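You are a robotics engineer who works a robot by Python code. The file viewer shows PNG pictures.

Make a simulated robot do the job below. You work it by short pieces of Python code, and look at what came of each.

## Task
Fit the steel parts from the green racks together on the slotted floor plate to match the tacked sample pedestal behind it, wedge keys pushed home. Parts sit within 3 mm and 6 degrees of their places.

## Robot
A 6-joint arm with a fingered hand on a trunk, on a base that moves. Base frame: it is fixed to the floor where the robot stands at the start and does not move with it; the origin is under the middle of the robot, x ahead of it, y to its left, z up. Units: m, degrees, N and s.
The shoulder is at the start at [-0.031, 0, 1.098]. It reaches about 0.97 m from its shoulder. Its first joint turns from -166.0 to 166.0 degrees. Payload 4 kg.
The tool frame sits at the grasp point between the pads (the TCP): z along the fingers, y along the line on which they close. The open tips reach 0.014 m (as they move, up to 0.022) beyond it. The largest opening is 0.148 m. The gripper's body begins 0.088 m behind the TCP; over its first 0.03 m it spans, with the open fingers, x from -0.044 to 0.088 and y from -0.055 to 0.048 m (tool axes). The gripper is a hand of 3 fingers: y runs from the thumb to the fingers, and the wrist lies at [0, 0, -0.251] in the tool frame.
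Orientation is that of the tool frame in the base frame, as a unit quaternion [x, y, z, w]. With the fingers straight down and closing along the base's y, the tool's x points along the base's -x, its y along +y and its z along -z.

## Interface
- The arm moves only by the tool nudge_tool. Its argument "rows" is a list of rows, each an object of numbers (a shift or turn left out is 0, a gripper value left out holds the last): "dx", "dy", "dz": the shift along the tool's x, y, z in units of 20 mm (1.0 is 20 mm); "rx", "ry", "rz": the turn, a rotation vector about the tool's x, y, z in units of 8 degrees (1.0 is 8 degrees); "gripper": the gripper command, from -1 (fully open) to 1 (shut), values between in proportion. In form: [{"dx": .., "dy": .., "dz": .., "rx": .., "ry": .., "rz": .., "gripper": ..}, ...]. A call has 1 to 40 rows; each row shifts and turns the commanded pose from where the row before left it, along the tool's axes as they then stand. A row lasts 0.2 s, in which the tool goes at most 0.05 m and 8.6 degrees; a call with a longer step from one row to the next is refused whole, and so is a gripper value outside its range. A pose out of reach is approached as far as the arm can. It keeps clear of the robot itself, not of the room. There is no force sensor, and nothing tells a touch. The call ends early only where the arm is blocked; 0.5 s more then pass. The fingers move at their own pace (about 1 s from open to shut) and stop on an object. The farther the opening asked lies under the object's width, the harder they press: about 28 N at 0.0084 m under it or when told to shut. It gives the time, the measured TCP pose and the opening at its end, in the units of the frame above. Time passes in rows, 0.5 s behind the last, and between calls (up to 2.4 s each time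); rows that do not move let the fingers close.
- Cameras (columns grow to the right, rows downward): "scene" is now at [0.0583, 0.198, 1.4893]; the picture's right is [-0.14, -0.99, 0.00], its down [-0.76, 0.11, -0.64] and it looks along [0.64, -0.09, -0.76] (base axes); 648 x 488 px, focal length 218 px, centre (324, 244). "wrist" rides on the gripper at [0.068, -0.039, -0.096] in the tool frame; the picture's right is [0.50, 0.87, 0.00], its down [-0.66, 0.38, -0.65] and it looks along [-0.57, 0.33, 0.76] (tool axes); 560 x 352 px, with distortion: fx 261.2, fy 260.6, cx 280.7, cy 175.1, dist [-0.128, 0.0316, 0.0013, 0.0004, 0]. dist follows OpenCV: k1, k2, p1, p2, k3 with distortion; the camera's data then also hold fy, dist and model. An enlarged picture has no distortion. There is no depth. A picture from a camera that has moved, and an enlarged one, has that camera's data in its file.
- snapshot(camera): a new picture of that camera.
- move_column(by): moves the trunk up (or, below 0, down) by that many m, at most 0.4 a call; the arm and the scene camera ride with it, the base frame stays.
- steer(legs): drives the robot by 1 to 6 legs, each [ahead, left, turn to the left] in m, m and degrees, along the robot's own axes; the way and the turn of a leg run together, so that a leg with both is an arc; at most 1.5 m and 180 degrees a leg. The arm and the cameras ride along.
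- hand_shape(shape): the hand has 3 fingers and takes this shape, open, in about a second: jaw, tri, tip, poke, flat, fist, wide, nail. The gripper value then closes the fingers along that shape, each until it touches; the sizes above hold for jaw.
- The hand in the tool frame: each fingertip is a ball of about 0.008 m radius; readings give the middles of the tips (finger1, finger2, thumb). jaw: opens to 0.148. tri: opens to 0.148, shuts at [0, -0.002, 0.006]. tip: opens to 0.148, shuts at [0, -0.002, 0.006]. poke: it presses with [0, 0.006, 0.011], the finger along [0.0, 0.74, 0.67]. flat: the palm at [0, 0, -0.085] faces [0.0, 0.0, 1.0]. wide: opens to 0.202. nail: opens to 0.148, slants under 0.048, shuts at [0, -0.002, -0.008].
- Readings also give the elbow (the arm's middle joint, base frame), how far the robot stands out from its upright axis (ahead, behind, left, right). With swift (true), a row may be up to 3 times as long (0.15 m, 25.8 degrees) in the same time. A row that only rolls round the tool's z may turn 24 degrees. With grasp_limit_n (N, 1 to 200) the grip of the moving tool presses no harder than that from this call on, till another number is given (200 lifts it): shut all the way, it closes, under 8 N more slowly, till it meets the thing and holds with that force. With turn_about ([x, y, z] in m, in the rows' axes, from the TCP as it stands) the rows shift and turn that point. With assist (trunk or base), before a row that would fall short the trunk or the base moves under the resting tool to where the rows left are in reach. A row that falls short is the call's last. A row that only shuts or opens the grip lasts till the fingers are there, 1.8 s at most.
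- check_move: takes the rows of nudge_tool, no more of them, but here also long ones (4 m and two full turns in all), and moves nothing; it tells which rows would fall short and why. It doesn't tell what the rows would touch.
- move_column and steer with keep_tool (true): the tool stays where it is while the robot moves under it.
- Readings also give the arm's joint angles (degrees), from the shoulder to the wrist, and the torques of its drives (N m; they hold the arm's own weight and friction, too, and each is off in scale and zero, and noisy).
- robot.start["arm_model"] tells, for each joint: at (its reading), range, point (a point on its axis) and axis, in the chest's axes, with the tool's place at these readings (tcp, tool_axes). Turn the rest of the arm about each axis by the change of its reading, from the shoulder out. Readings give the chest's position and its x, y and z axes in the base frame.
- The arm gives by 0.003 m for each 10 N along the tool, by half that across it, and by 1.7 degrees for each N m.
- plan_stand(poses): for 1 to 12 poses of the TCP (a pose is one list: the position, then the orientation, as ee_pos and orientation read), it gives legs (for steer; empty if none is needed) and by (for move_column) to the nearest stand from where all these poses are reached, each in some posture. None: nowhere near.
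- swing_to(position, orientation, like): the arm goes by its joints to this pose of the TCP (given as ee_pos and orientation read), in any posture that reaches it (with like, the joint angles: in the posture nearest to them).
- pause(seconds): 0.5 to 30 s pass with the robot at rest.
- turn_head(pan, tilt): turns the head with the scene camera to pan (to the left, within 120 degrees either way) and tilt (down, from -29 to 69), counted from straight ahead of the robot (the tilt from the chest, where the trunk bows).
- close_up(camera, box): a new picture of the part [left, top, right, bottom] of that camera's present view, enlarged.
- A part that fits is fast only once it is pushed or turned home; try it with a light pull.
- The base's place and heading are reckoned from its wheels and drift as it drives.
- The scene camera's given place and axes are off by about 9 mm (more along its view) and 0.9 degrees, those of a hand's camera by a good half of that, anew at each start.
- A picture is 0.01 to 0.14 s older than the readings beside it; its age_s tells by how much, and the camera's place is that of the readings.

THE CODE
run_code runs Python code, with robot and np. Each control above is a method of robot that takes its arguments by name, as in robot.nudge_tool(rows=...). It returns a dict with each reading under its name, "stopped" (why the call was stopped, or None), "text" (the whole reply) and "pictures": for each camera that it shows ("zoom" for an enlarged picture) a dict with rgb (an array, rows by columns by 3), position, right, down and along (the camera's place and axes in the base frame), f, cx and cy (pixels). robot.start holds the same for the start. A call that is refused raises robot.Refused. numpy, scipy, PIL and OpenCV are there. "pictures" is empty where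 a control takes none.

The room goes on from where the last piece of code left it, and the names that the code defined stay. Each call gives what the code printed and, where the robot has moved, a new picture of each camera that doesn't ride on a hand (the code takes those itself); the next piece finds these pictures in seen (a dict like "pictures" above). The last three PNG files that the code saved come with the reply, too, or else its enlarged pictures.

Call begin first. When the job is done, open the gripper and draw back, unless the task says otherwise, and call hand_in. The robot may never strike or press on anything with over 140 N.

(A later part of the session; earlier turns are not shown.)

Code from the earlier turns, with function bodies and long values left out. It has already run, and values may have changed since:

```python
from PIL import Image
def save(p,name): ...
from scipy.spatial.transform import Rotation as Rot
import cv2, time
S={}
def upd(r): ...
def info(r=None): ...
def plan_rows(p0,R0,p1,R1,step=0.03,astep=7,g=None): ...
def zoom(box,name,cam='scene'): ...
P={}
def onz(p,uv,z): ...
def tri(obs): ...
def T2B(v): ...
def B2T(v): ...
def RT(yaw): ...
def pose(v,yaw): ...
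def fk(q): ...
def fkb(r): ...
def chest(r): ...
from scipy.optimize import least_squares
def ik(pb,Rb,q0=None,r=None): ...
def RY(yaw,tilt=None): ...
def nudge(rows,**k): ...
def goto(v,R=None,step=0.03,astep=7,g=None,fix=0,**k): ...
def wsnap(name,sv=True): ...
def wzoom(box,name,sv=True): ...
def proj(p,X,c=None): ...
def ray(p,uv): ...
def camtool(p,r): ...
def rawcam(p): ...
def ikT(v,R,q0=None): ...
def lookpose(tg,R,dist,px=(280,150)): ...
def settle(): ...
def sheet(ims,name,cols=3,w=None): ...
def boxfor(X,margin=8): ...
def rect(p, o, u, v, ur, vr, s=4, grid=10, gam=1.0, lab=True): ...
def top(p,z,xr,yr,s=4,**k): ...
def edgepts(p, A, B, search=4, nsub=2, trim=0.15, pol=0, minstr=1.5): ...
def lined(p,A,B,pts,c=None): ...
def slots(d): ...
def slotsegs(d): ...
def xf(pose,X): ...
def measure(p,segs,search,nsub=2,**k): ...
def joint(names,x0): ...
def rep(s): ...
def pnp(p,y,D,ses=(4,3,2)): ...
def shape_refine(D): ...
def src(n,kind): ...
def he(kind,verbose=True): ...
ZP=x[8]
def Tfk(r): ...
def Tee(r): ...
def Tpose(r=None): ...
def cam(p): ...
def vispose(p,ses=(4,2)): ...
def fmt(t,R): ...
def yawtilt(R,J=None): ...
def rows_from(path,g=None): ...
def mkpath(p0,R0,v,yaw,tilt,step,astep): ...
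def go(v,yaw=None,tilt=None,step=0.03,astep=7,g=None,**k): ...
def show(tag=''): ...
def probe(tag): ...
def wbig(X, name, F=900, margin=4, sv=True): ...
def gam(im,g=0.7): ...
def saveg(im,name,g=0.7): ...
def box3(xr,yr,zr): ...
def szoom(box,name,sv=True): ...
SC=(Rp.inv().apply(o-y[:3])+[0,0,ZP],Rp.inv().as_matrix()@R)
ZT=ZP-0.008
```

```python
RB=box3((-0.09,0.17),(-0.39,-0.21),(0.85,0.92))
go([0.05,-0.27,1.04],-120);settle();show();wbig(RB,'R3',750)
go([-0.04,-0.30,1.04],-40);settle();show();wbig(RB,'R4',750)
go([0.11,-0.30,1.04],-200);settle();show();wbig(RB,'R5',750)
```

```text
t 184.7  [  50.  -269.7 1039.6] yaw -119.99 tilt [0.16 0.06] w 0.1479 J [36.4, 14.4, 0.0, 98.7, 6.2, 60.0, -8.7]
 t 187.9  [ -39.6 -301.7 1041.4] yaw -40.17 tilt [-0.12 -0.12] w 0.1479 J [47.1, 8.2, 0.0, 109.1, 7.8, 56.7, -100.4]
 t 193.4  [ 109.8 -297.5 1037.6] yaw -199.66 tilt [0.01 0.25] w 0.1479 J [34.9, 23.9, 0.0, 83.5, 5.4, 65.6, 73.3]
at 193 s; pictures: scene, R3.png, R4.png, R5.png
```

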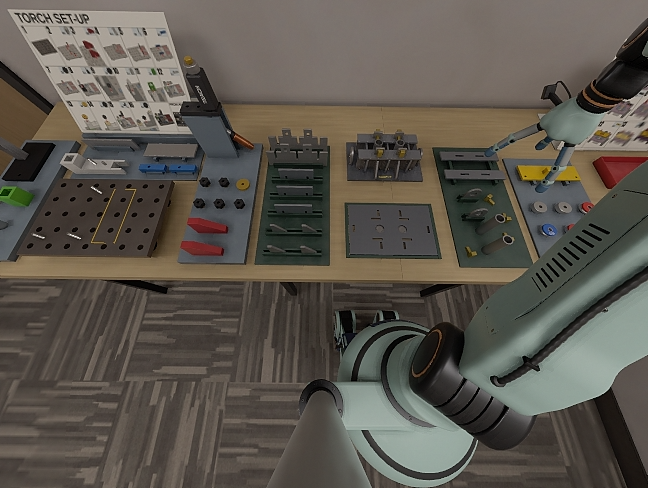

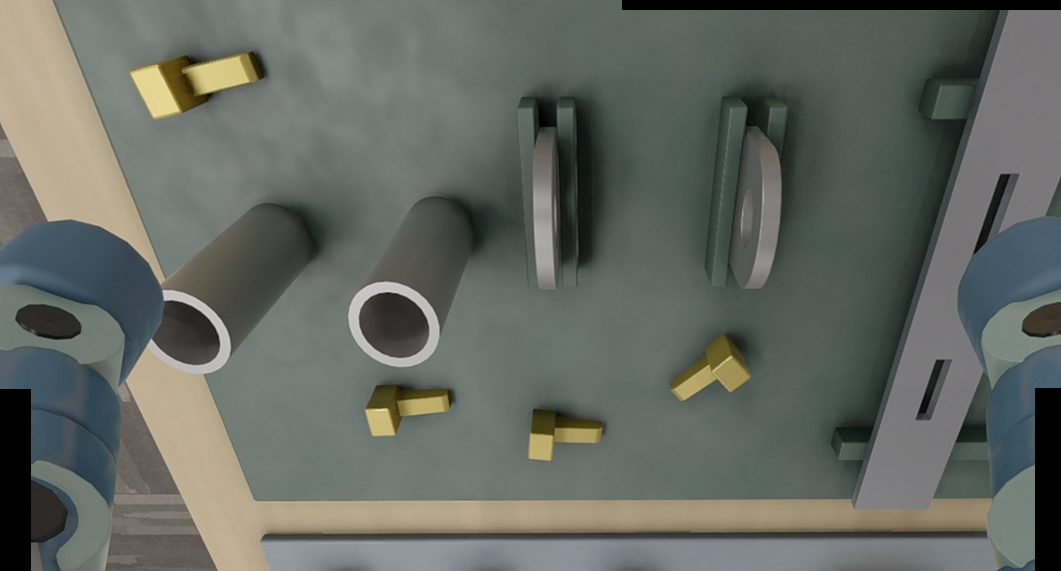

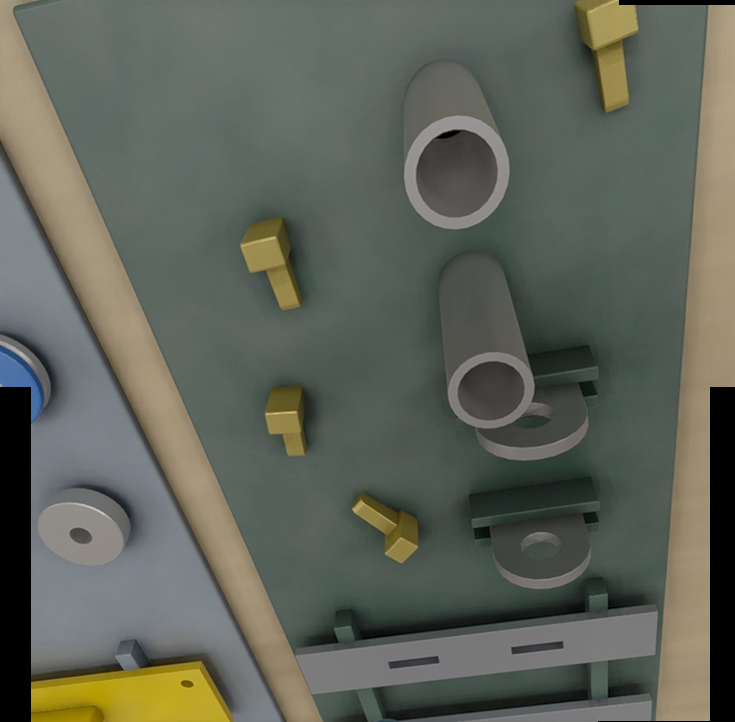

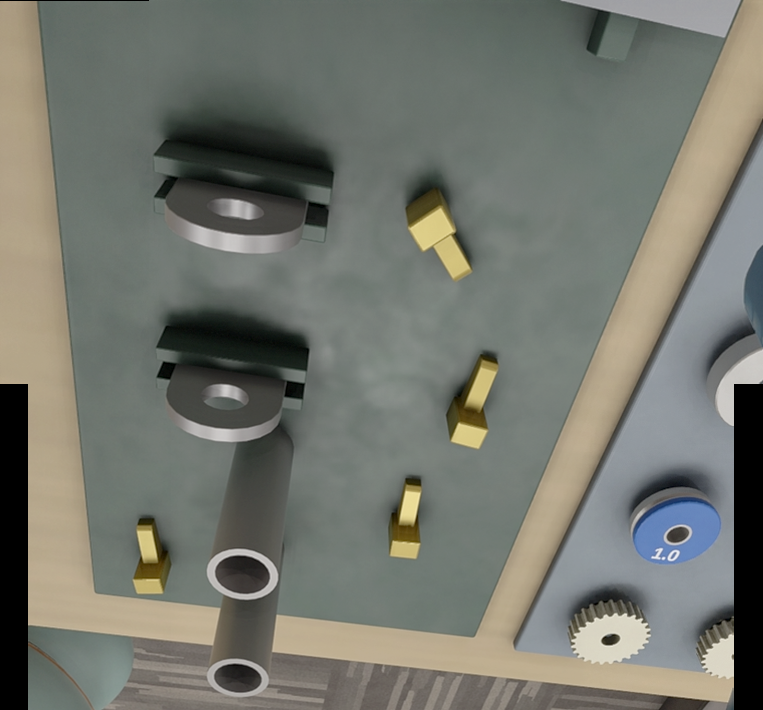

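```python
def mm(X): return (np.array(X)*1000-[0,0,ZP*1000]).round(1)
def M(x,y,z): return np.array([x/1000,y/1000,ZP+z/1000])
def t3(tag,*a):
    X,e=tri([(P[n],uv) for n,uv in zip(a[::2],a[1::2])]);print(tag,mm(X),(np.array(e)*1000).round(1));return X
t3('web1 top right front','L1',(92,232),'L6',(684,439),'l1',(537,196))
t3('web1 top right back','L1',(93,246),'L6',(694,433))
t3('web2 top right front','L1',(132,369),'L6',(837,335),'l1',(538,104))
t3('web1 tenon right win?','L1',(240,292),'L6',(585,386))
t3('x1 top left front','L2',(450,143),'L5',(97,134))
t3('x1 top left back','L2',(451,157),'L5',(117,134))
t3('x1 top right front','L2',(108,146),'L5',(174,433))
t3('x2 top left front','L2',(417,280),'L5',(336,133))
t3('x2 top right front','L2',(130,283),'L5',(346,434))
t3('x3 top left front','L2',(391,381),'L5',(578,132))
t3('x3 top right front','L2',(146,384),'L5',(518,432))
t3('g11 top left front','L3',(556,154),'L4',(147,199))
t3('g11 top right front','L3',(515,154),'L4',(155,242))
t3('g12 top left front','L3',(213,154),'L4',(196,484))
t3('g21 top left front','L3',(496,332),'L4',(417,197))
t3('g22 top left front','L3',(222,333),'L4',(393,483))
t3('tube1','R4',(456,172),'R5',(238,677))
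t3('tube2','R4',(491,389),'R5',(243,574),'R3',(394,324))
t3('cap far slot L','R1',(465,234),'R2',(334,183))
t3('cap near slot L','R1',(496,34),'R2',(80,184))
t3('cap far corner R','R1',(96,205),'R2',(283,525))
t3('S cap near left near','s1',(746,196),'s3',(360,142))
t3('S cap near left far','s1',(777,290),'s3',(540,142),'s4',(229,263))
t3('S cap far left far','s1',(823,429),'s3',(892,140),'s4',(215,146))
t3('S cap near right near','s1',(289,446),'s2',(393,123),'s4',(711,489))
t3('S tube L','s1',(635,422),'s2',(519,504),'s3',(619,417),'s4',(410,352))
t3('S tube R','s1',(481,492),'s2',(403,386),'s3',(613,562),'s4',(604,381))
t3('S base','s1',(232,346),'s3',(428,526))
t3('table rack corner','R1',(123,316),'R2',(439,508))
```

```text
web1 top right front [237.8 200.5  66.6] [0.7 0.2 0.8]
web1 top right back [242.4 200.   66.6] [0.3 0.3]
web2 top right front [303.3 200.2  66.2] [0.8 0.1 0.8]
web1 tenon right win? [237.8 251.7  94.7] [0.6 0.6]
x1 top left front [ 42.7 354.6  57.7] [0.2 0.2]
x1 top left back [ 48.1 355.3  58.5] [0.8 0.8]
x1 top right front [ 42.6 245.6  57.8] [0.3 0.3]
x2 top left front [107.3 354.9  57.6] [0.5 0.5]
x2 top right front [107.6 245.3  57.7] [0.7 0.7]
x3 top left front [172.9 354.7  57.8] [0.2 0.2]
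x3 top right front [172.8 245.7  58.1] [0.1 0.1]
g11 top left front [-87.6 361.6  55.9] [0.2 0.2]
g11 top right front [-87.5 351.1  55.6] [0.2 0.2]
g12 top left front [-87.6 272.   56.1] [0.5 0.5]
g21 top left front [-22.8 361.6  55.9] [0. 0.]
g22 top left front [-23.1 272.4  56.7] [0.4 0.4]
tube1 [ -68.4 -277.8   82.8] [0.1 0.1]
tube2 [  -4.3 -275.5   82.8] [0.2 0.4 0.3]
cap far slot L [ 277.3 -250.2   18. ] [0.1 0.1]
cap near slot L [ 197.3 -250.2   18. ] [0.2 0.2]
cap far corner R [ 262.7 -399.4   17.6] [0.2 0.2]
S cap near left near [217.   99.1  65.6] [0.4 0.4]
S cap near left far [264.1  99.8  51.7] [ 2.6 14.4 15. ]
S cap far left far [322.8  99.   66.4] [0.2 0.4 0.4]
S cap near right near [216.9 -99.9  65.6] [0.6 0.6 0.8]
S tube L [270.1  34.9  80.1] [0.3 0.7 0.1 0.4]
S tube R [270.1 -35.4  80.4] [0.4 0.3 0.3 0.5]
S base [ 185.5 -128.     2.4] [0.3 0.3]
table rack corner [ 341.  -410.1   -4.8] [0. 0.]
at 193 s; pictures: none, as the robot has not moved
```

```python
def elevX(p,X,yr,zr,s=4,**k): return rect(p,[X/1000,0,ZP],[0,1,0],[0,0,1],(yr[1],yr[0]),zr,s,gam=0.7,**k)
def elevY(p,Y,xr,zr,s=4,**k): return rect(p,[0,Y/1000,ZP],[1,0,0],[0,0,1],xr,zr,s,gam=0.7,**k)
def topm(p,z,xr,yr,s=4,**k): return top(p,ZP+z/1000,xr,yr,s,gam=0.7,**k)
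sheet([elevX('L1',237.5,(190,410),(-10,105),5)],'e1.png',1)
sheet([elevX('L2',42.6,(235,365),(-5,65),5),elevX('L3',-87.6,(225,370),(-5,65),5)],'e2.png',1)
sheet([elevY('s3',42.5,(205,335),(55,105),8),topm('s4',66,(205,335),(-110,110),4)],'e3.png',1)
```

```text
at 193 s; pictures: e1.png, e2.png, e3.png
```

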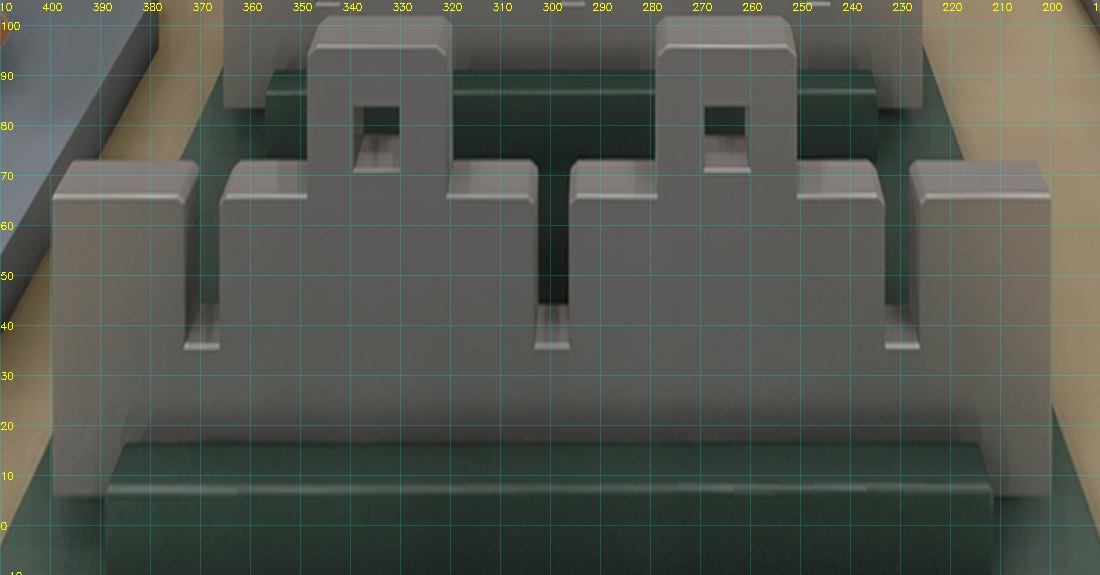

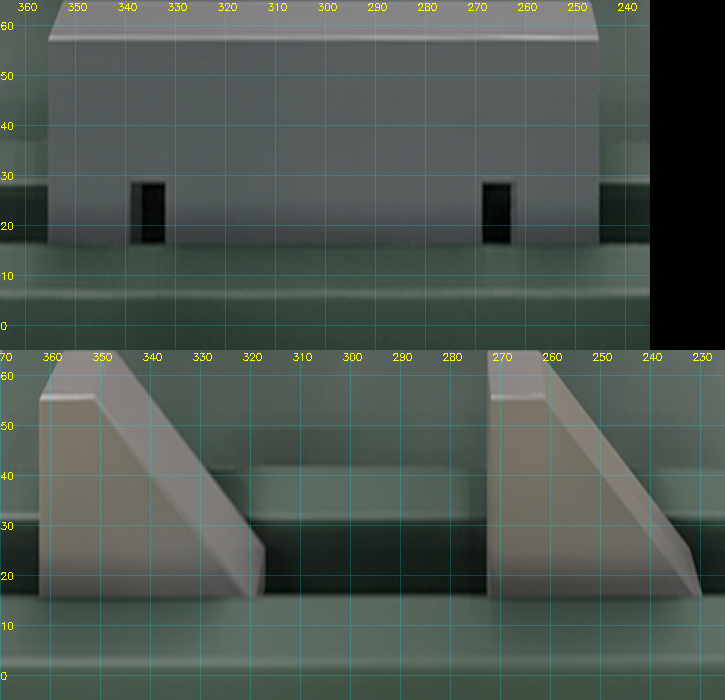

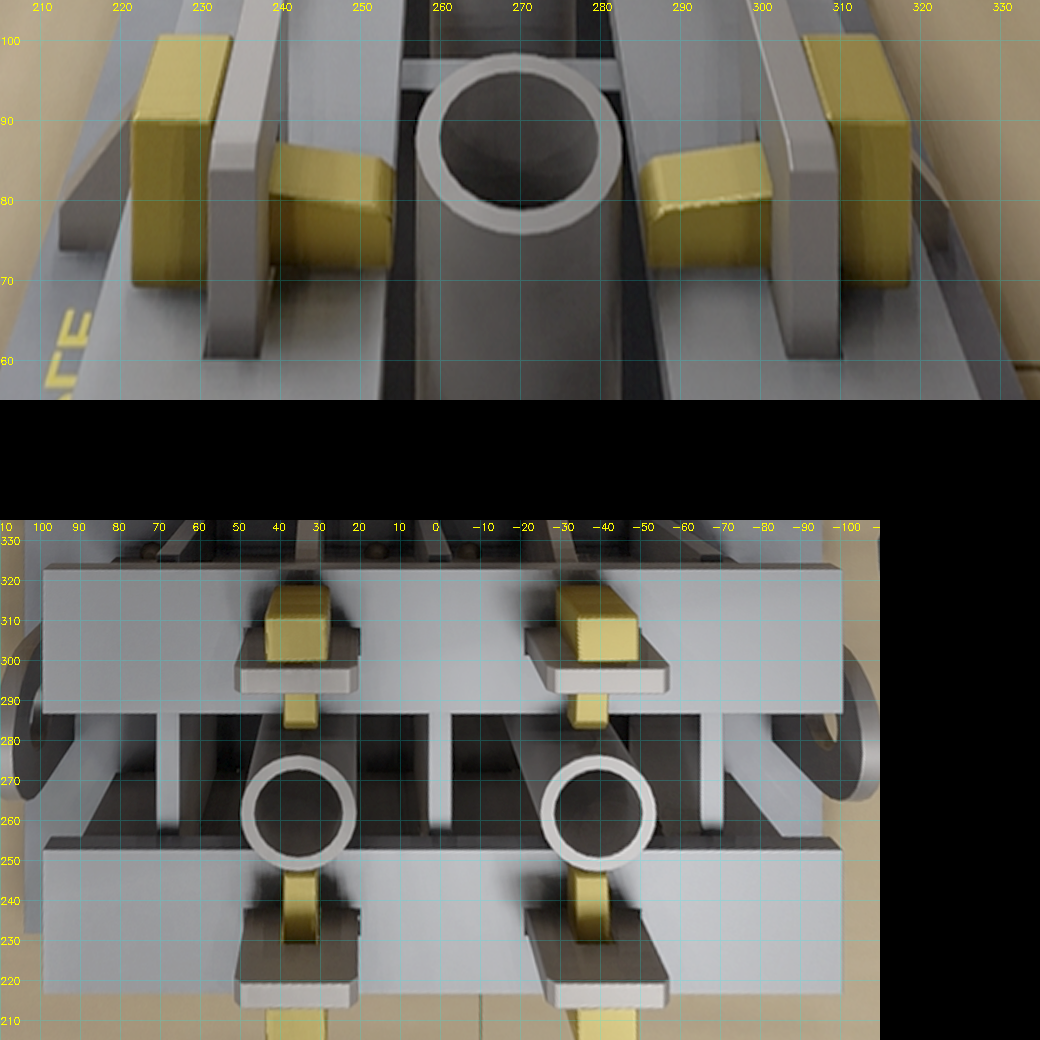

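```python
go([-0.03,0.12,1.10],-90);show()
def grip(g,**k):
    r=upd(robot.nudge_tool(rows=[{'gripper':float(g)}],**k));return r
def tips(tag=''):
    r=S['r'];print(tag,r['shape'],'w',r['gripper_width'],(np.array(r['fingertips'])*1000).round(1).tolist())
ims=[]
for sh in ('jaw','tri','tip','nail'):
    upd(robot.hand_shape(shape=sh));tips('open')
    for g in (0.0,0.4,0.6,0.8,0.9,1.0):
        grip(g);tips(g)
        if g==0.8:
            uv=proj(dict(cam=SC,f=218,cx=324,cy=244),Tpose()[0]+[0,0,0.05])[0]
            ims.append(gam(szoom([uv[0]-60,uv[1]-45,uv[0]+60,uv[1]+45],'tmp',False)['rgb']));ims.append(gam(wsnap('tmp',False)['rgb']))
sheet(ims[:4],'h1.png',2);sheet(ims[4:],'h2.png',2)
```

```text
t 197.1  [ -28.6  119.6 1101.5] yaw -90.10 tilt [-0.06 -0.06] w 0.1479 J [-22.1, -10.2, 0.0, 118.6, -3.8, 63.4, 24.1]
open jaw w 0.1479 [[71.7, 41.5, 5.6], [-71.2, 41.0, 5.7], [0.0, -81.8, 6.0]]
0.0 jaw w 0.0733 [[38.2, 22.3, 6.3], [-38.1, 22.4, 6.4], [-0.3, -44.3, 5.8]]
0.4 jaw w 0.0441 [[25.3, 13.9, 5.6], [-25.0, 14.1, 6.2], [0.4, -30.1, 5.7]]
0.6 jaw w 0.0296 [[20.4, 11.1, 6.4], [-19.9, 11.4, 6.1], [-0.4, -22.9, 5.2]]
0.8 jaw w 0.0139 [[6.7, 2.7, 1.5], [-6.8, 3.4, 2.5], [0.1, -9.4, 2.6]]
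0.9 jaw w 0.0086 [[5.3, 3.0, 2.9], [-6.3, 3.7, 3.4], [0.0, -7.3, 3.8]]
1.0 jaw w 0.0001 [[4.8, 2.8, 5.9], [-4.5, 2.7, 6.3], [0.2, -6.4, 4.7]]
open tri w 0.1408 [[64.2, 37.3, 9.8], [-63.8, 37.6, 8.8], [-0.2, -79.4, 7.6]]
0.0 tri w 0.0664 [[32.6, 18.8, 4.8], [-32.8, 19.3, 4.9], [-0.5, -42.9, 4.3]]
0.4 tri w 0.0454 [[25.9, 13.4, 6.0], [-25.9, 15.4, 5.3], [0.0, -30.5, 4.7]]
0.6 tri w 0.0311 [[18.2, 11.0, 4.5], [-19.0, 11.5, 5.3], [0.6, -23.1, 6.1]]
0.8 tri w 0.0144 [[6.6, 2.9, 0.8], [-5.7, 3.2, 0.8], [0.1, -8.1, 2.1]]
0.9 tri w 0.0075 [[7.5, 3.9, 4.1], [-7.0, 4.2, 4.9], [1.0, -9.1, 4.1]]
1.0 tri w 0.0 [[5.4, 2.8, 5.3], [-4.9, 3.3, 6.1], [-0.2, -5.6, 5.7]]
open tip w 0.1388 [[65.6, 37.2, 7.8], [-63.8, 37.2, 9.3], [-0.4, -77.5, 8.7]]
0.0 tip w 0.0669 [[33.2, 18.1, 5.1], [-33.5, 18.6, 5.0], [0.4, -42.0, 4.8]]
0.4 tip w 0.0436 [[25.7, 14.8, 6.6], [-26.0, 14.6, 6.6], [0.3, -29.1, 6.1]]
0.6 tip w 0.0314 [[17.6, 11.1, 5.2], [-18.6, 10.9, 4.8], [0.2, -22.5, 4.4]]
0.8 tip w 0.0156 [[13.3, 7.3, 5.3], [-12.8, 7.5, 4.4], [0.3, -15.1, 5.9]]
0.9 tip w 0.0085 [[6.8, 3.3, 4.0], [-6.9, 4.1, 3.9], [0.1, -10.1, 4.1]]
1.0 tip w 0.0 [[5.5, 3.3, 6.4], [-4.6, 3.0, 5.6], [0.1, -6.1, 6.8]]
open nail w 0.1388 [[64.4, 36.3, 9.5], [-64.1, 37.0, 8.2], [-0.1, -77.5, 8.4]]
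0.0 nail w 0.0717 [[38.0, 21.5, 5.9], [-38.3, 21.9, 6.5], [-0.2, -44.2, 5.7]]
0.4 nail w 0.0462 [[25.0, 14.4, -9.8], [-25.1, 15.1, -7.9], [-1.1, -30.9, -7.4]]
0.6 nail w 0.0277 [[17.9, 11.0, -8.9], [-18.2, 10.0, -8.7], [-0.5, -22.1, -8.8]]
0.8 nail w 0.0159 [[11.2, 6.5, -9.3], [-12.2, 6.7, -9.0], [0.6, -14.6, -8.8]]
0.9 nail w 0.0068 [[8.8, 3.5, -10.1], [-8.4, 3.8, -9.5], [-0.2, -10.5, -10.4]]
1.0 nail w 0.0 [[4.8, 4.6, -7.6], [-6.8, 3.2, -7.7], [0.2, -6.2, -8.9]]
at 233 s; pictures: scene, h1.png, h2.png
```

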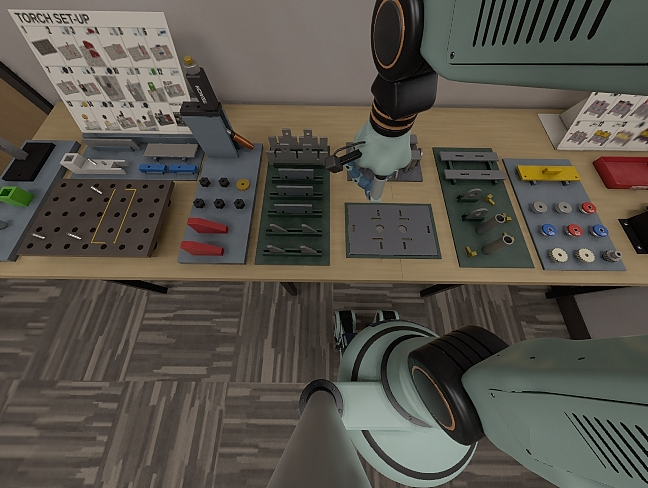

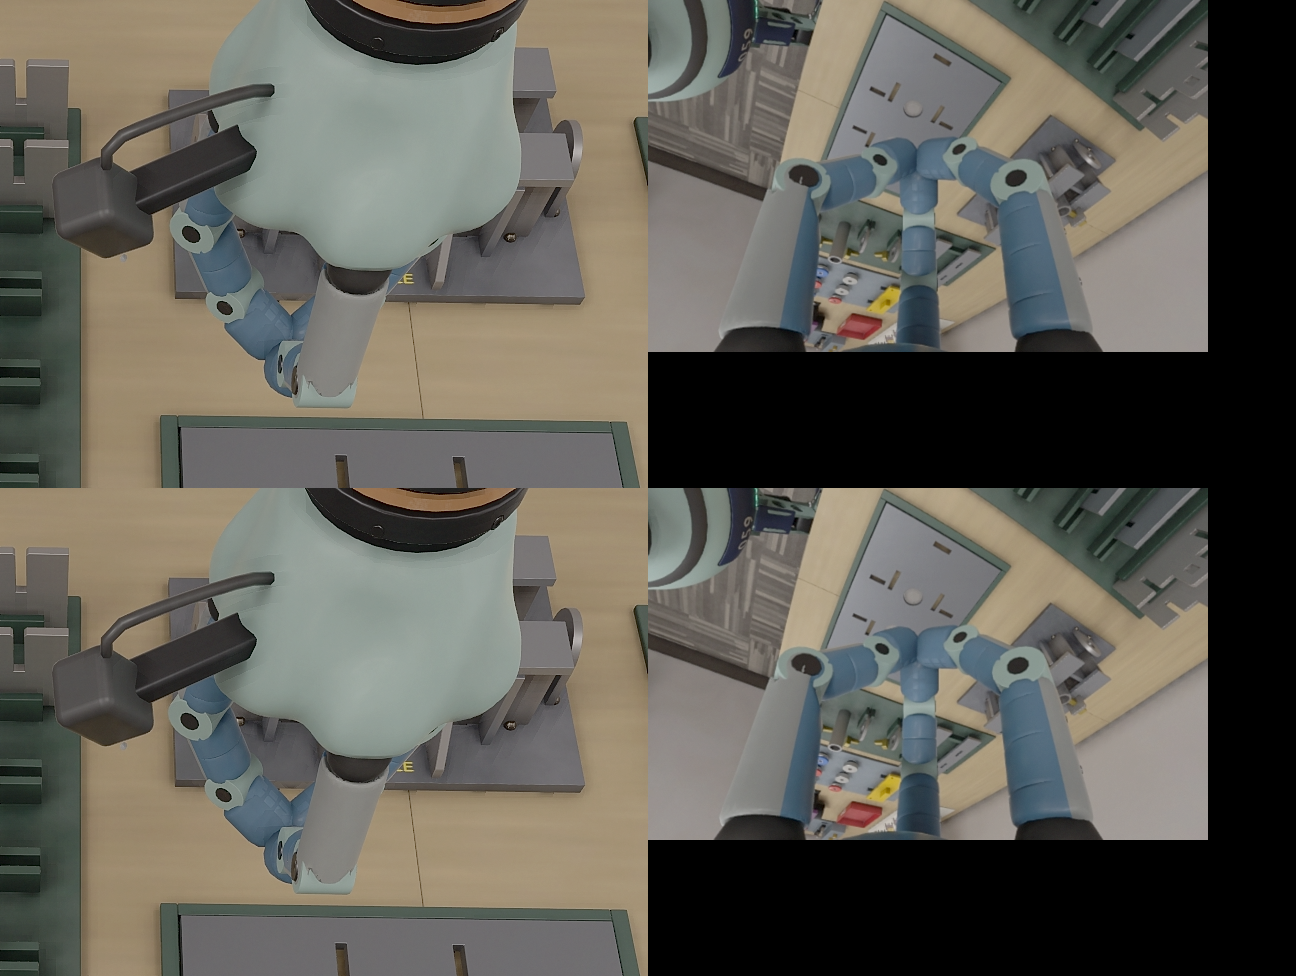

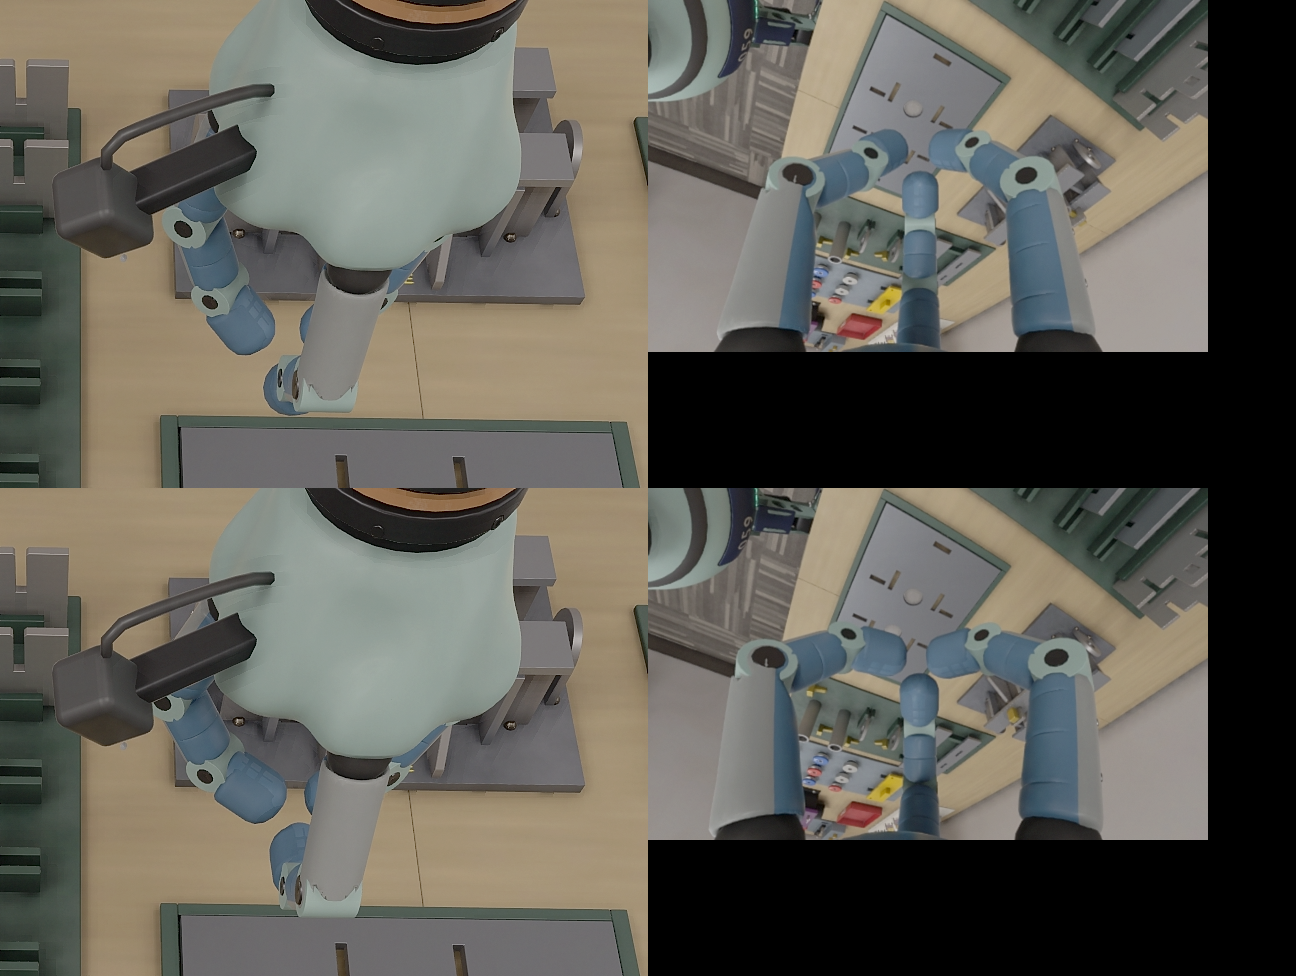

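```python
upd(robot.hand_shape(shape='tip'))
def toolrect(p,o,u,v,ur,vr,s=5,**k):
    t,R=p['T'];return rect(p,t+R.apply(np.array(o)/1000),R.apply(u),R.apply(v),ur,vr,s,gam=0.7,**k)
ims=[]
for g in (0.45,0.65,0.8):
    grip(g);settle();tips(g)
    p=wzoom([60,40,500,315],'f%d'%(g*100),False)
    ims.append(toolrect(p,[0,0,0],[0,-1,0],[0,0,-1],(-10,70),(-25,70),5))
    ims.append(toolrect(p,[8,0,0],[0,-1,0],[0,0,-1],(-10,70),(-25,70),5))
sheet(ims[0::2]+ims[1::2],'h1.png',3)
```

```text
0.45 tip w 0.0413 [[24.3, 14.6, 6.6], [-24.5, 14.1, 5.3], [0.1, -28.7, 5.3]]
0.65 tip w 0.0263 [[17.1, 9.9, 5.7], [-19.1, 9.9, 6.3], [0.7, -21.7, 5.7]]
0.8 tip w 0.0152 [[13.3, 6.8, 5.0], [-12.6, 7.1, 4.6], [0.9, -14.7, 6.4]]
at 240 s; pictures: scene, h1.png
```

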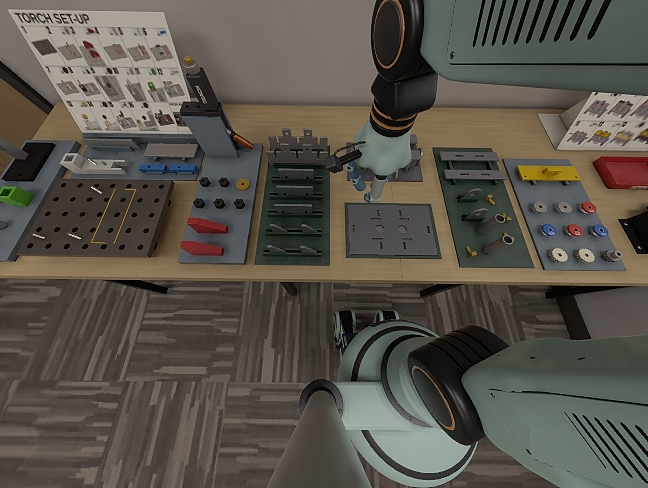

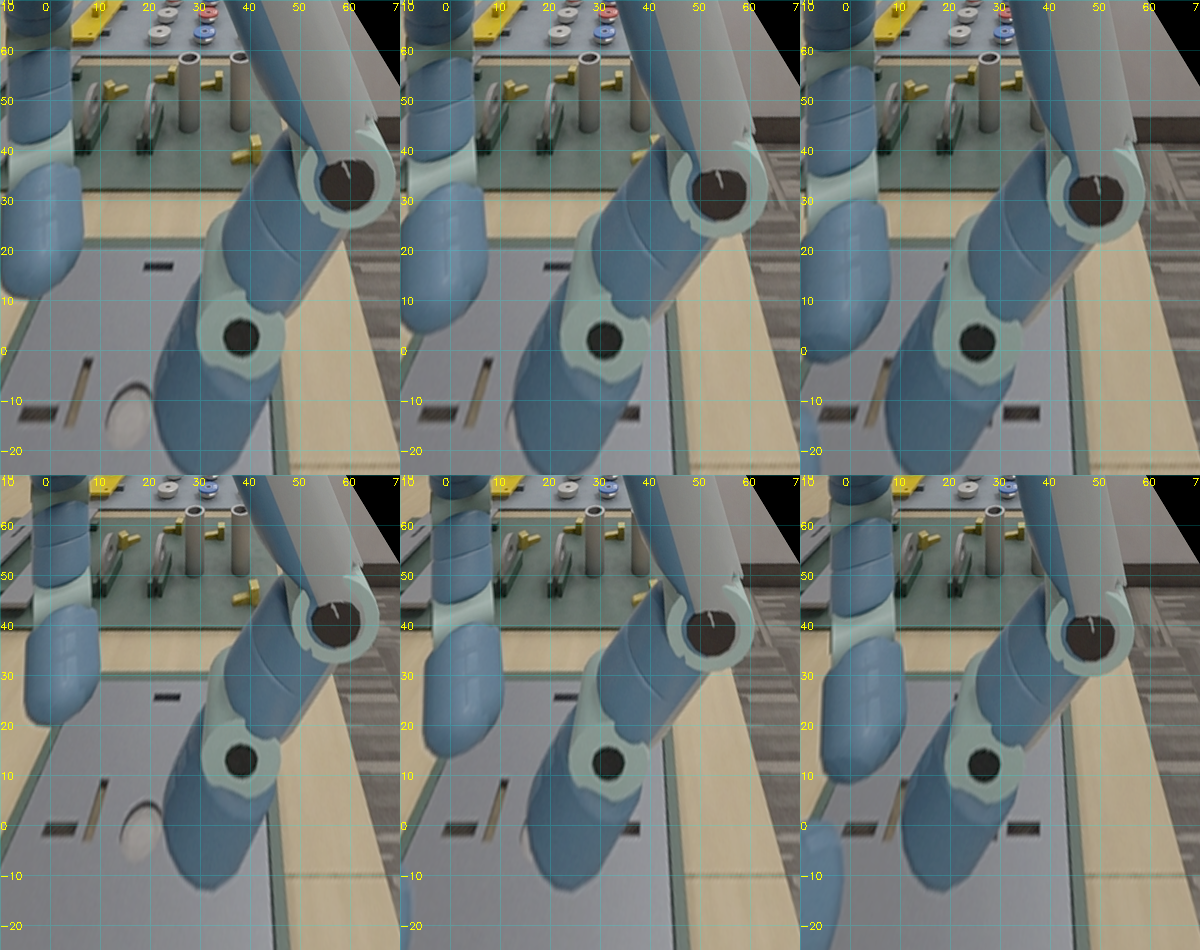

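```python
t3('rail lug1 top corner','R3',(559,98),'R5',(157,358))
t3('rail lug2 top corner','R3',(766,99),'R5',(154,155))
t3('gus rail','L3',(596,72),'L4',(135,58))
sheet([topm('R3',12,(30,140),(-300,-220),4),topm('R3',45,(30,140),(-300,-220),4),topm('R5',12,(30,140),(-300,-220),4)],'e1.png',3)
sheet([elevX('R4',111.5,(-295,-225),(-5,65),6),elevX('R5',117.5,(-295,-225),(-5,65),6),elevX('R4',47,(-295,-225),(-5,65),6),elevX('R5',53,(-295,-225),(-5,65),6)],'e2.png',2)
```

```text
rail lug1 top corner [  44.1 -228.9   15.6] [1.3 1.3]
rail lug2 top corner [ 115.5 -228.8    6.9] [1.2 1.2]
gus rail [-93.9 384.6  18.3] [0.2 0.2]
at 240 s; pictures: e1.png, e2.png
```

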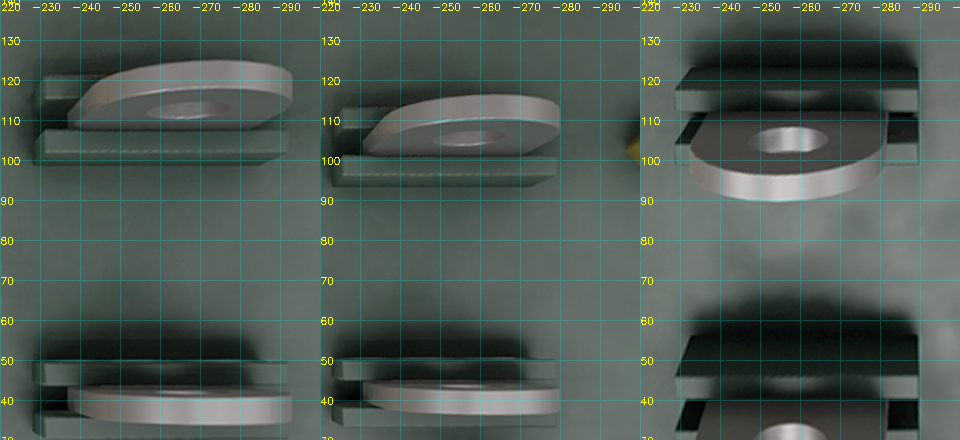

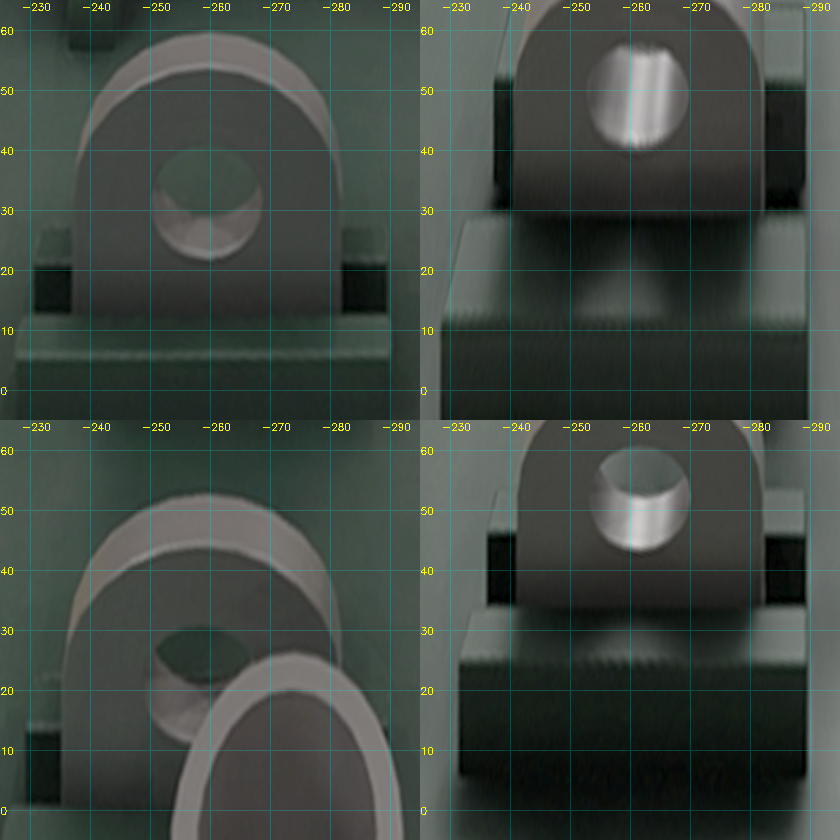

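```python
def show(tag=''):
    t,R=Tpose();y,tl=yawtilt(R);r=S['r']
    print(tag,'t',r['time'],r['stopped'] or '',mm(t),'yaw %.2f'%y,'tilt',tl[:2].round(2),'w',r['gripper_width'],'J',r['joint angles'])
def gom(x,y,z,yaw=None,tilt=None,fix=0,**k):
    v=M(x,y,z);r=go(v,yaw,tilt,**k)
    if yaw is not None:
      for i in range(fix):
        t,R=Tpose()
        if r['stopped'] or (np.abs(t-v).max()<0.0005 and np.degrees((R.inv()*RY(yaw,tilt)).magnitude())<0.45): break
        r=go(v,yaw,tilt)
    return r
def prism(poly,t=6,holes=()):
    # outline in (u,z), thickness along n ; returns edges (u,n,z) mm with adjacent face normals
    E=[];loops=[np.array(poly,float)]+[np.array(h,float) for h in holes]
    for li,L in enumerate(loops):
        area=np.sum(L[:,0]*np.roll(L[:,1],-1)-np.roll(L[:,0],-1)*L[:,1])
        if (area>0)!=(li==0): L=L[::-1]
        n=len(L);N=[]
        for i in range(n):
            d=L[(i+1)%n]-L[i];d/=np.linalg.norm(d);N.append(np.array([d[1],0,-d[0]]))
        for i in range(n):
            a,b=L[i],L[(i+1)%n]
            for s in(-1,1): E.append(([a[0],s*t/2,a[1]],[b[0],s*t/2,b[1]],N[i],np.array([0,s,0.])))
            if N[i]@N[i-1]<0.8: E.append(([a[0],-t/2,a[1]],[a[0],t/2,a[1]],N[i],N[i-1]))
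    return dict(E=E,loops=loops,t=t)
def arc(cx,cz,r,a0,a1,n): return [(cx+r*np.cos(a),cz+r*np.sin(a)) for a in np.radians(np.linspace(a0,a1,n))]
from matplotlib.path import Path as MPath
```

```text
Traceback (most recent call last):
  File "code38", line 28, in <module>
    from matplotlib.path import Path as MPath
ModuleNotFoundError: No module named 'matplotlib'
at 240 s; pictures: none, as the robot has not moved
```

```python
def mask_of(m):
    if 'mask' not in m:
        mk=np.zeros((1500,2400),np.uint8)
        for i,L in enumerate(m['loops']): cv2.fillPoly(mk,[np.round((L+[120,30])*10).astype(np.int32)],1 if i==0 else 0)
        m['mask']=cv2.erode(mk,np.ones((5,5),np.uint8))
    return m['mask']
def hidden_by(m,X,c):
    # X (N,3), c camera, in part mm
    d=c-X;d/=np.linalg.norm(d,axis=1)[:,None];s=np.r_[np.arange(0.6,12,0.5),np.arange(12,120,1.0)]
    Q=X[:,None]+s[None,:,None]*d[:,None]
    iu=np.round((Q[...,0]+120)*10).astype(int).clip(0,2399);iz=np.round((Q[...,2]+30)*10).astype(int).clip(0,1499)
    return ((np.abs(Q[...,1])<m['t']/2-0.15)&(mask_of(m)[iz,iu]>0)).any(1)
def finger_pts(r):
    out=[]
    for tp in np.array(r['fingertips'])*1000:
        rr=np.hypot(tp[0],tp[1]);e=tp[:2]/rr
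        ch=[(rr,tp[2]),(rr+12-(rr-15)*0.16,-12),(48.5+(rr-15)*0.62,-38-(rr-15)*0.2),(36,-88)]
        for a,b in zip(ch[:-1],ch[1:]):
            for s in np.linspace(0,1,8):
                q=np.array(a)*(1-s)+np.array(b)*s;out.append([e[0]*q[0],e[1]*q[0],q[1]])
    t,R=Tpose(r);return t+R.apply(np.array(out)/1000)
def hidden_fingers(X,c,F,rad=0.0105):
    d=c-X;L=np.linalg.norm(d,axis=1);d=d/L[:,None]
    V=F[None]-X[:,None];s=np.einsum('nfk,nk->nf',V,d).clip(0,None)
    return (np.linalg.norm(V-s[...,None]*d[:,None],axis=2)<rad).any(1)
def W(pose,X): return pose[0]+pose[1].apply(np.array(X,float).reshape(-1,3)/1000)
def toP(pose,X): return pose[1].inv().apply(np.array(X)-pose[0])*1000
def PP(x,y,z,ang=0): return (M(x,y,z),Rot.from_euler('z',ang,degrees=True))
def vis_segs(m,pose,p,occ=(),zmin=None,L=5,fingers=True):
    c=cam(p)[0];cp=toP(pose,c);A=[];B=[]
    for a,b,n1,n2 in m['E']:
        a=np.array(a);b=np.array(b);v=cp-(a+b)/2;v/=np.linalg.norm(v)
        if max(n1@v,n2@v)<0.02: continue
        k=max(1,int(round(np.linalg.norm(b-a)/L)))
        for i in range(k): A.append(a+(b-a)*i/k);B.append(a+(b-a)*(i+1)/k)
    A=np.array(A);B=np.array(B);ok=np.ones(len(A),bool)
    r=p.get('r') or p.get('rr');F=finger_pts(r) if (fingers and r) else None
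    for s in (0.15,0.85):
        X=A*(1-s)+B*s;Xw=W(pose,X);ok&=~hidden_by(m,X,cp)
        if F is not None: ok&=~hidden_fingers(Xw,c,F)
        for m2,p2 in occ: ok&=~hidden_by(m2,toP(p2,Xw),toP(p2,c))
        if zmin is not None: ok&=Xw[:,2]>ZP+zmin/1000
    return A[ok],B[ok]
def draw(p,items,up=1,occ=(),zmin=None,im=None,col=(0,255,0),fingers=True):
    if isinstance(p,str): p=P[p]
    if im is None: im=cv2.resize(gam(p['rgb']),None,fx=up,fy=up,interpolation=cv2.INTER_CUBIC)
    for m,pose in items:
        A,B=vis_segs(m,pose,p,occ,zmin,fingers=fingers)
        if not len(A): continue
        a=(proj(p,W(pose,A))+0.5)*up-0.5;b=(proj(p,W(pose,B))+0.5)*up-0.5
        for u,v in zip(a,b):
            u,v=u*0.75+v*0.25,u*0.25+v*0.75
            if np.abs(np.r_[u,v]).max()<5000: cv2.line(im,tuple(np.round(u*16).astype(int).tolist()),tuple(np.round(v*16).astype(int).tolist()),col,1,cv2.LINE_AA,4)
    return im
def dpose(pose,x): return (pose[0]+pose[1].apply(x[:3]/1000),pose[1]*Rot.from_rotvec(np.radians(x[3:])))
def fitpart(m,pose,pics,sig=(3,3,3,3,3,3),ses=(1.5,0.8,0.5),occ=(),zmin=None,verbose=True,wts=None):
    pics=[P[p] if isinstance(p,str) else p for p in pics];x=np.zeros(6);sig=np.array(sig,float)
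    for se in ses:
        cur=dpose(pose,x);D=[]
        for j,p in enumerate(pics):
            A,B=vis_segs(m,cur,p,occ,zmin);c=cam(p)
            if not len(A): continue
            sc=p['f']/((cur[0]-c[0])@c[1][:,2]*1000)
            I,U=measure(p,list(zip(W(cur,A),W(cur,B))),max(1.5,se*sc),1,trim=0.1)
            if len(I): D.append((p,A[I],B[I],U,sc,1 if wts is None else wts[j]))
        def f(x):
            q=dpose(pose,x);out=[]
            for p,A,B,U,sc,w in D:
                e=lined(p,W(q,A),W(q,B),U)/np.hypot(0.12*sc,0.3);out.append(w*np.sign(e)*np.sqrt(np.log1p(e*e)))
            return np.concatenate(out+[x/sig])
        s=least_squares(f,x);x=s.x
    q=dpose(pose,x)
    if verbose:
        sd=np.sqrt(np.diag(np.linalg.inv(s.jac.T@s.jac)))
        print(' fit',pstr(q),'n',[len(d[1]) for d in D],'res',[round(float(np.median(np.abs(lined(p,W(q,A),W(q,B),U)))/sc),2) for p,A,B,U,sc,w in D],'sd',sd.round(2))
    return q
def pstr(q):
    u=q[1].apply([1,0,0]);z=q[1].apply([0,0,1])
    return '%s ang %.2f lean(x,y) %s'%(mm(q[0]),np.degrees(np.arctan2(u[1],u[0])),np.degrees(z[:2]).round(2))
LUG=prism([(-22,0),(-12,0),(-12,-8),(12,-8),(12,0),(22,0)]+arc(0,30,22,0,180,13),6,[arc(0,30,9,0,360,13)[:-1]])
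l2=fitpart(LUG,PP(110.2,-260,6,90),['R3','R4','R5'],zmin=25)
l1=fitpart(LUG,PP(40.2,-260,6,90),['R3','R5'],zmin=25)
upd(robot.hand_shape(shape='jaw'));grip(0.55);tips()
gom(110,-200,200,-90);gom(113.9,-260,85,-90,fix=1);settle();show()
p=wbig(box3((.095,.125),(-.29,-.23),(ZP+.01,ZP+.075)),'a',900,sv=False)
l2=fitpart(LUG,l2,['a'],zmin=25,sig=(1,1,1,1,1,1))
Image.fromarray(draw('a',[(LUG,l2)],2,zmin=20)).save('a.png')
```

```text
fit [ 110.1 -259.9    5.9] ang 90.30 lean(x,y) [0.19 0.31] n [41, 43, 41] res [0.12, 0.09, 0.22] sd [0.33 0.09 0.06 0.14 0.67 0.12]
 fit [  40.4 -260.4    5.8] ang 90.02 lean(x,y) [-0.36  1.35] n [33, 44] res [0.09, 0.12] sd [0.59 0.1  0.1  0.15 1.17 0.13]
 jaw w 0.0325 [[21.3, 11.8, 6.5], [-21.0, 11.6, 6.3], [-0.5, -24.7, 6.2]]
 t 249.2  [ 113.6 -259.9   85.3] yaw -89.81 tilt [-0.1  -0.03] w 0.0327 J [30.4, 27.6, 0.0, 93.8, 5.7, 51.0, -33.4]
 fit [ 110.6 -260.4    4.9] ang 90.10 lean(x,y) [0.2 0.1] n [38] res [0.08] sd [0.43 0.16 0.5  0.16 0.82 0.15]
at 249 s; pictures: scene, a.png
```

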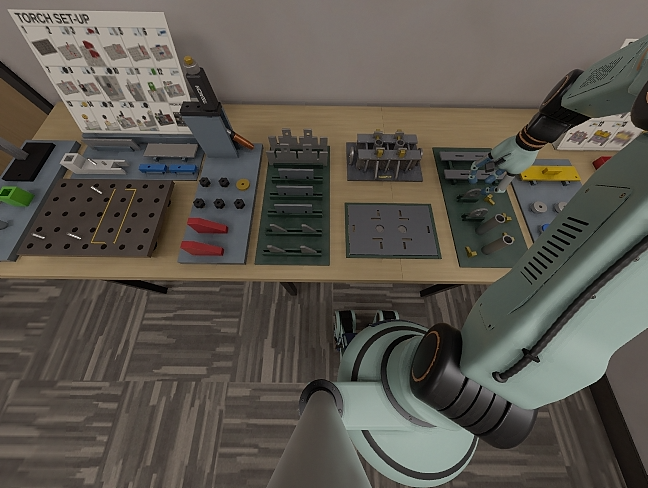

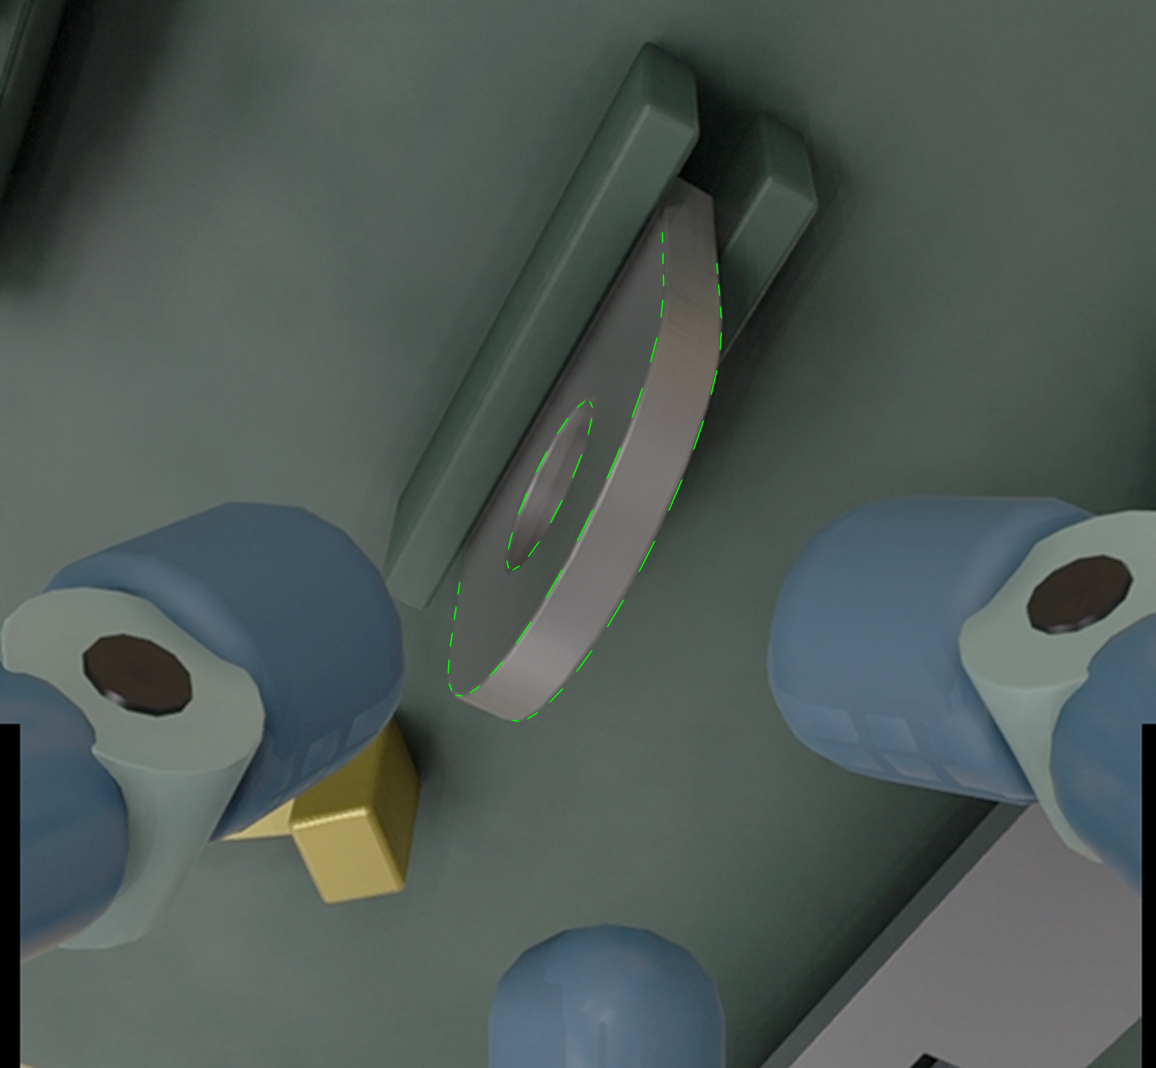

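```python
gom(113.9,-260,55.5,-90,step=0.008,fix=1);show()
grip(0.68);tips()
grip(1.0);settle();tips();show()
p=wbig(box3((.10,.12),(-.285,-.235),(ZP+.01,ZP+.06)),'a',700,sv=False)
q=fitpart(LUG,l2,['a'],zmin=22,sig=(2,2,2,3,3,3))
Image.fromarray(draw('a',[(LUG,q)],2,zmin=20)).save('a.png')
```

```text
t 251.2  [ 113.3 -260.4   55.3] yaw -90.27 tilt [-0.1  -0.04] w 0.0327 J [30.2, 30.2, 0.0, 94.9, 6.0, 47.3, -33.2]
 jaw w 0.0217 [[18.3, 9.9, 6.7], [-17.7, 9.5, 6.6], [-0.1, -19.9, 7.3]]
 jaw w 0.0045 [[5.0, 5.4, 4.2], [-5.1, 4.9, 4.6], [0.7, -11.5, 6.3]]
 t 254.1  [ 113.1 -260.7   55.1] yaw -90.30 tilt [-0.15  0.03] w 0.0045 J [30.2, 30.2, 0.0, 94.9, 5.9, 47.3, -33.1]
 fit [ 111.2 -260.8    5.7] ang 89.75 lean(x,y) [-0.73 -1.01] n [17] res [0.05] sd [0.81 0.26 0.54 0.27 1.75 0.28]
at 254 s; pictures: scene, a.png
```

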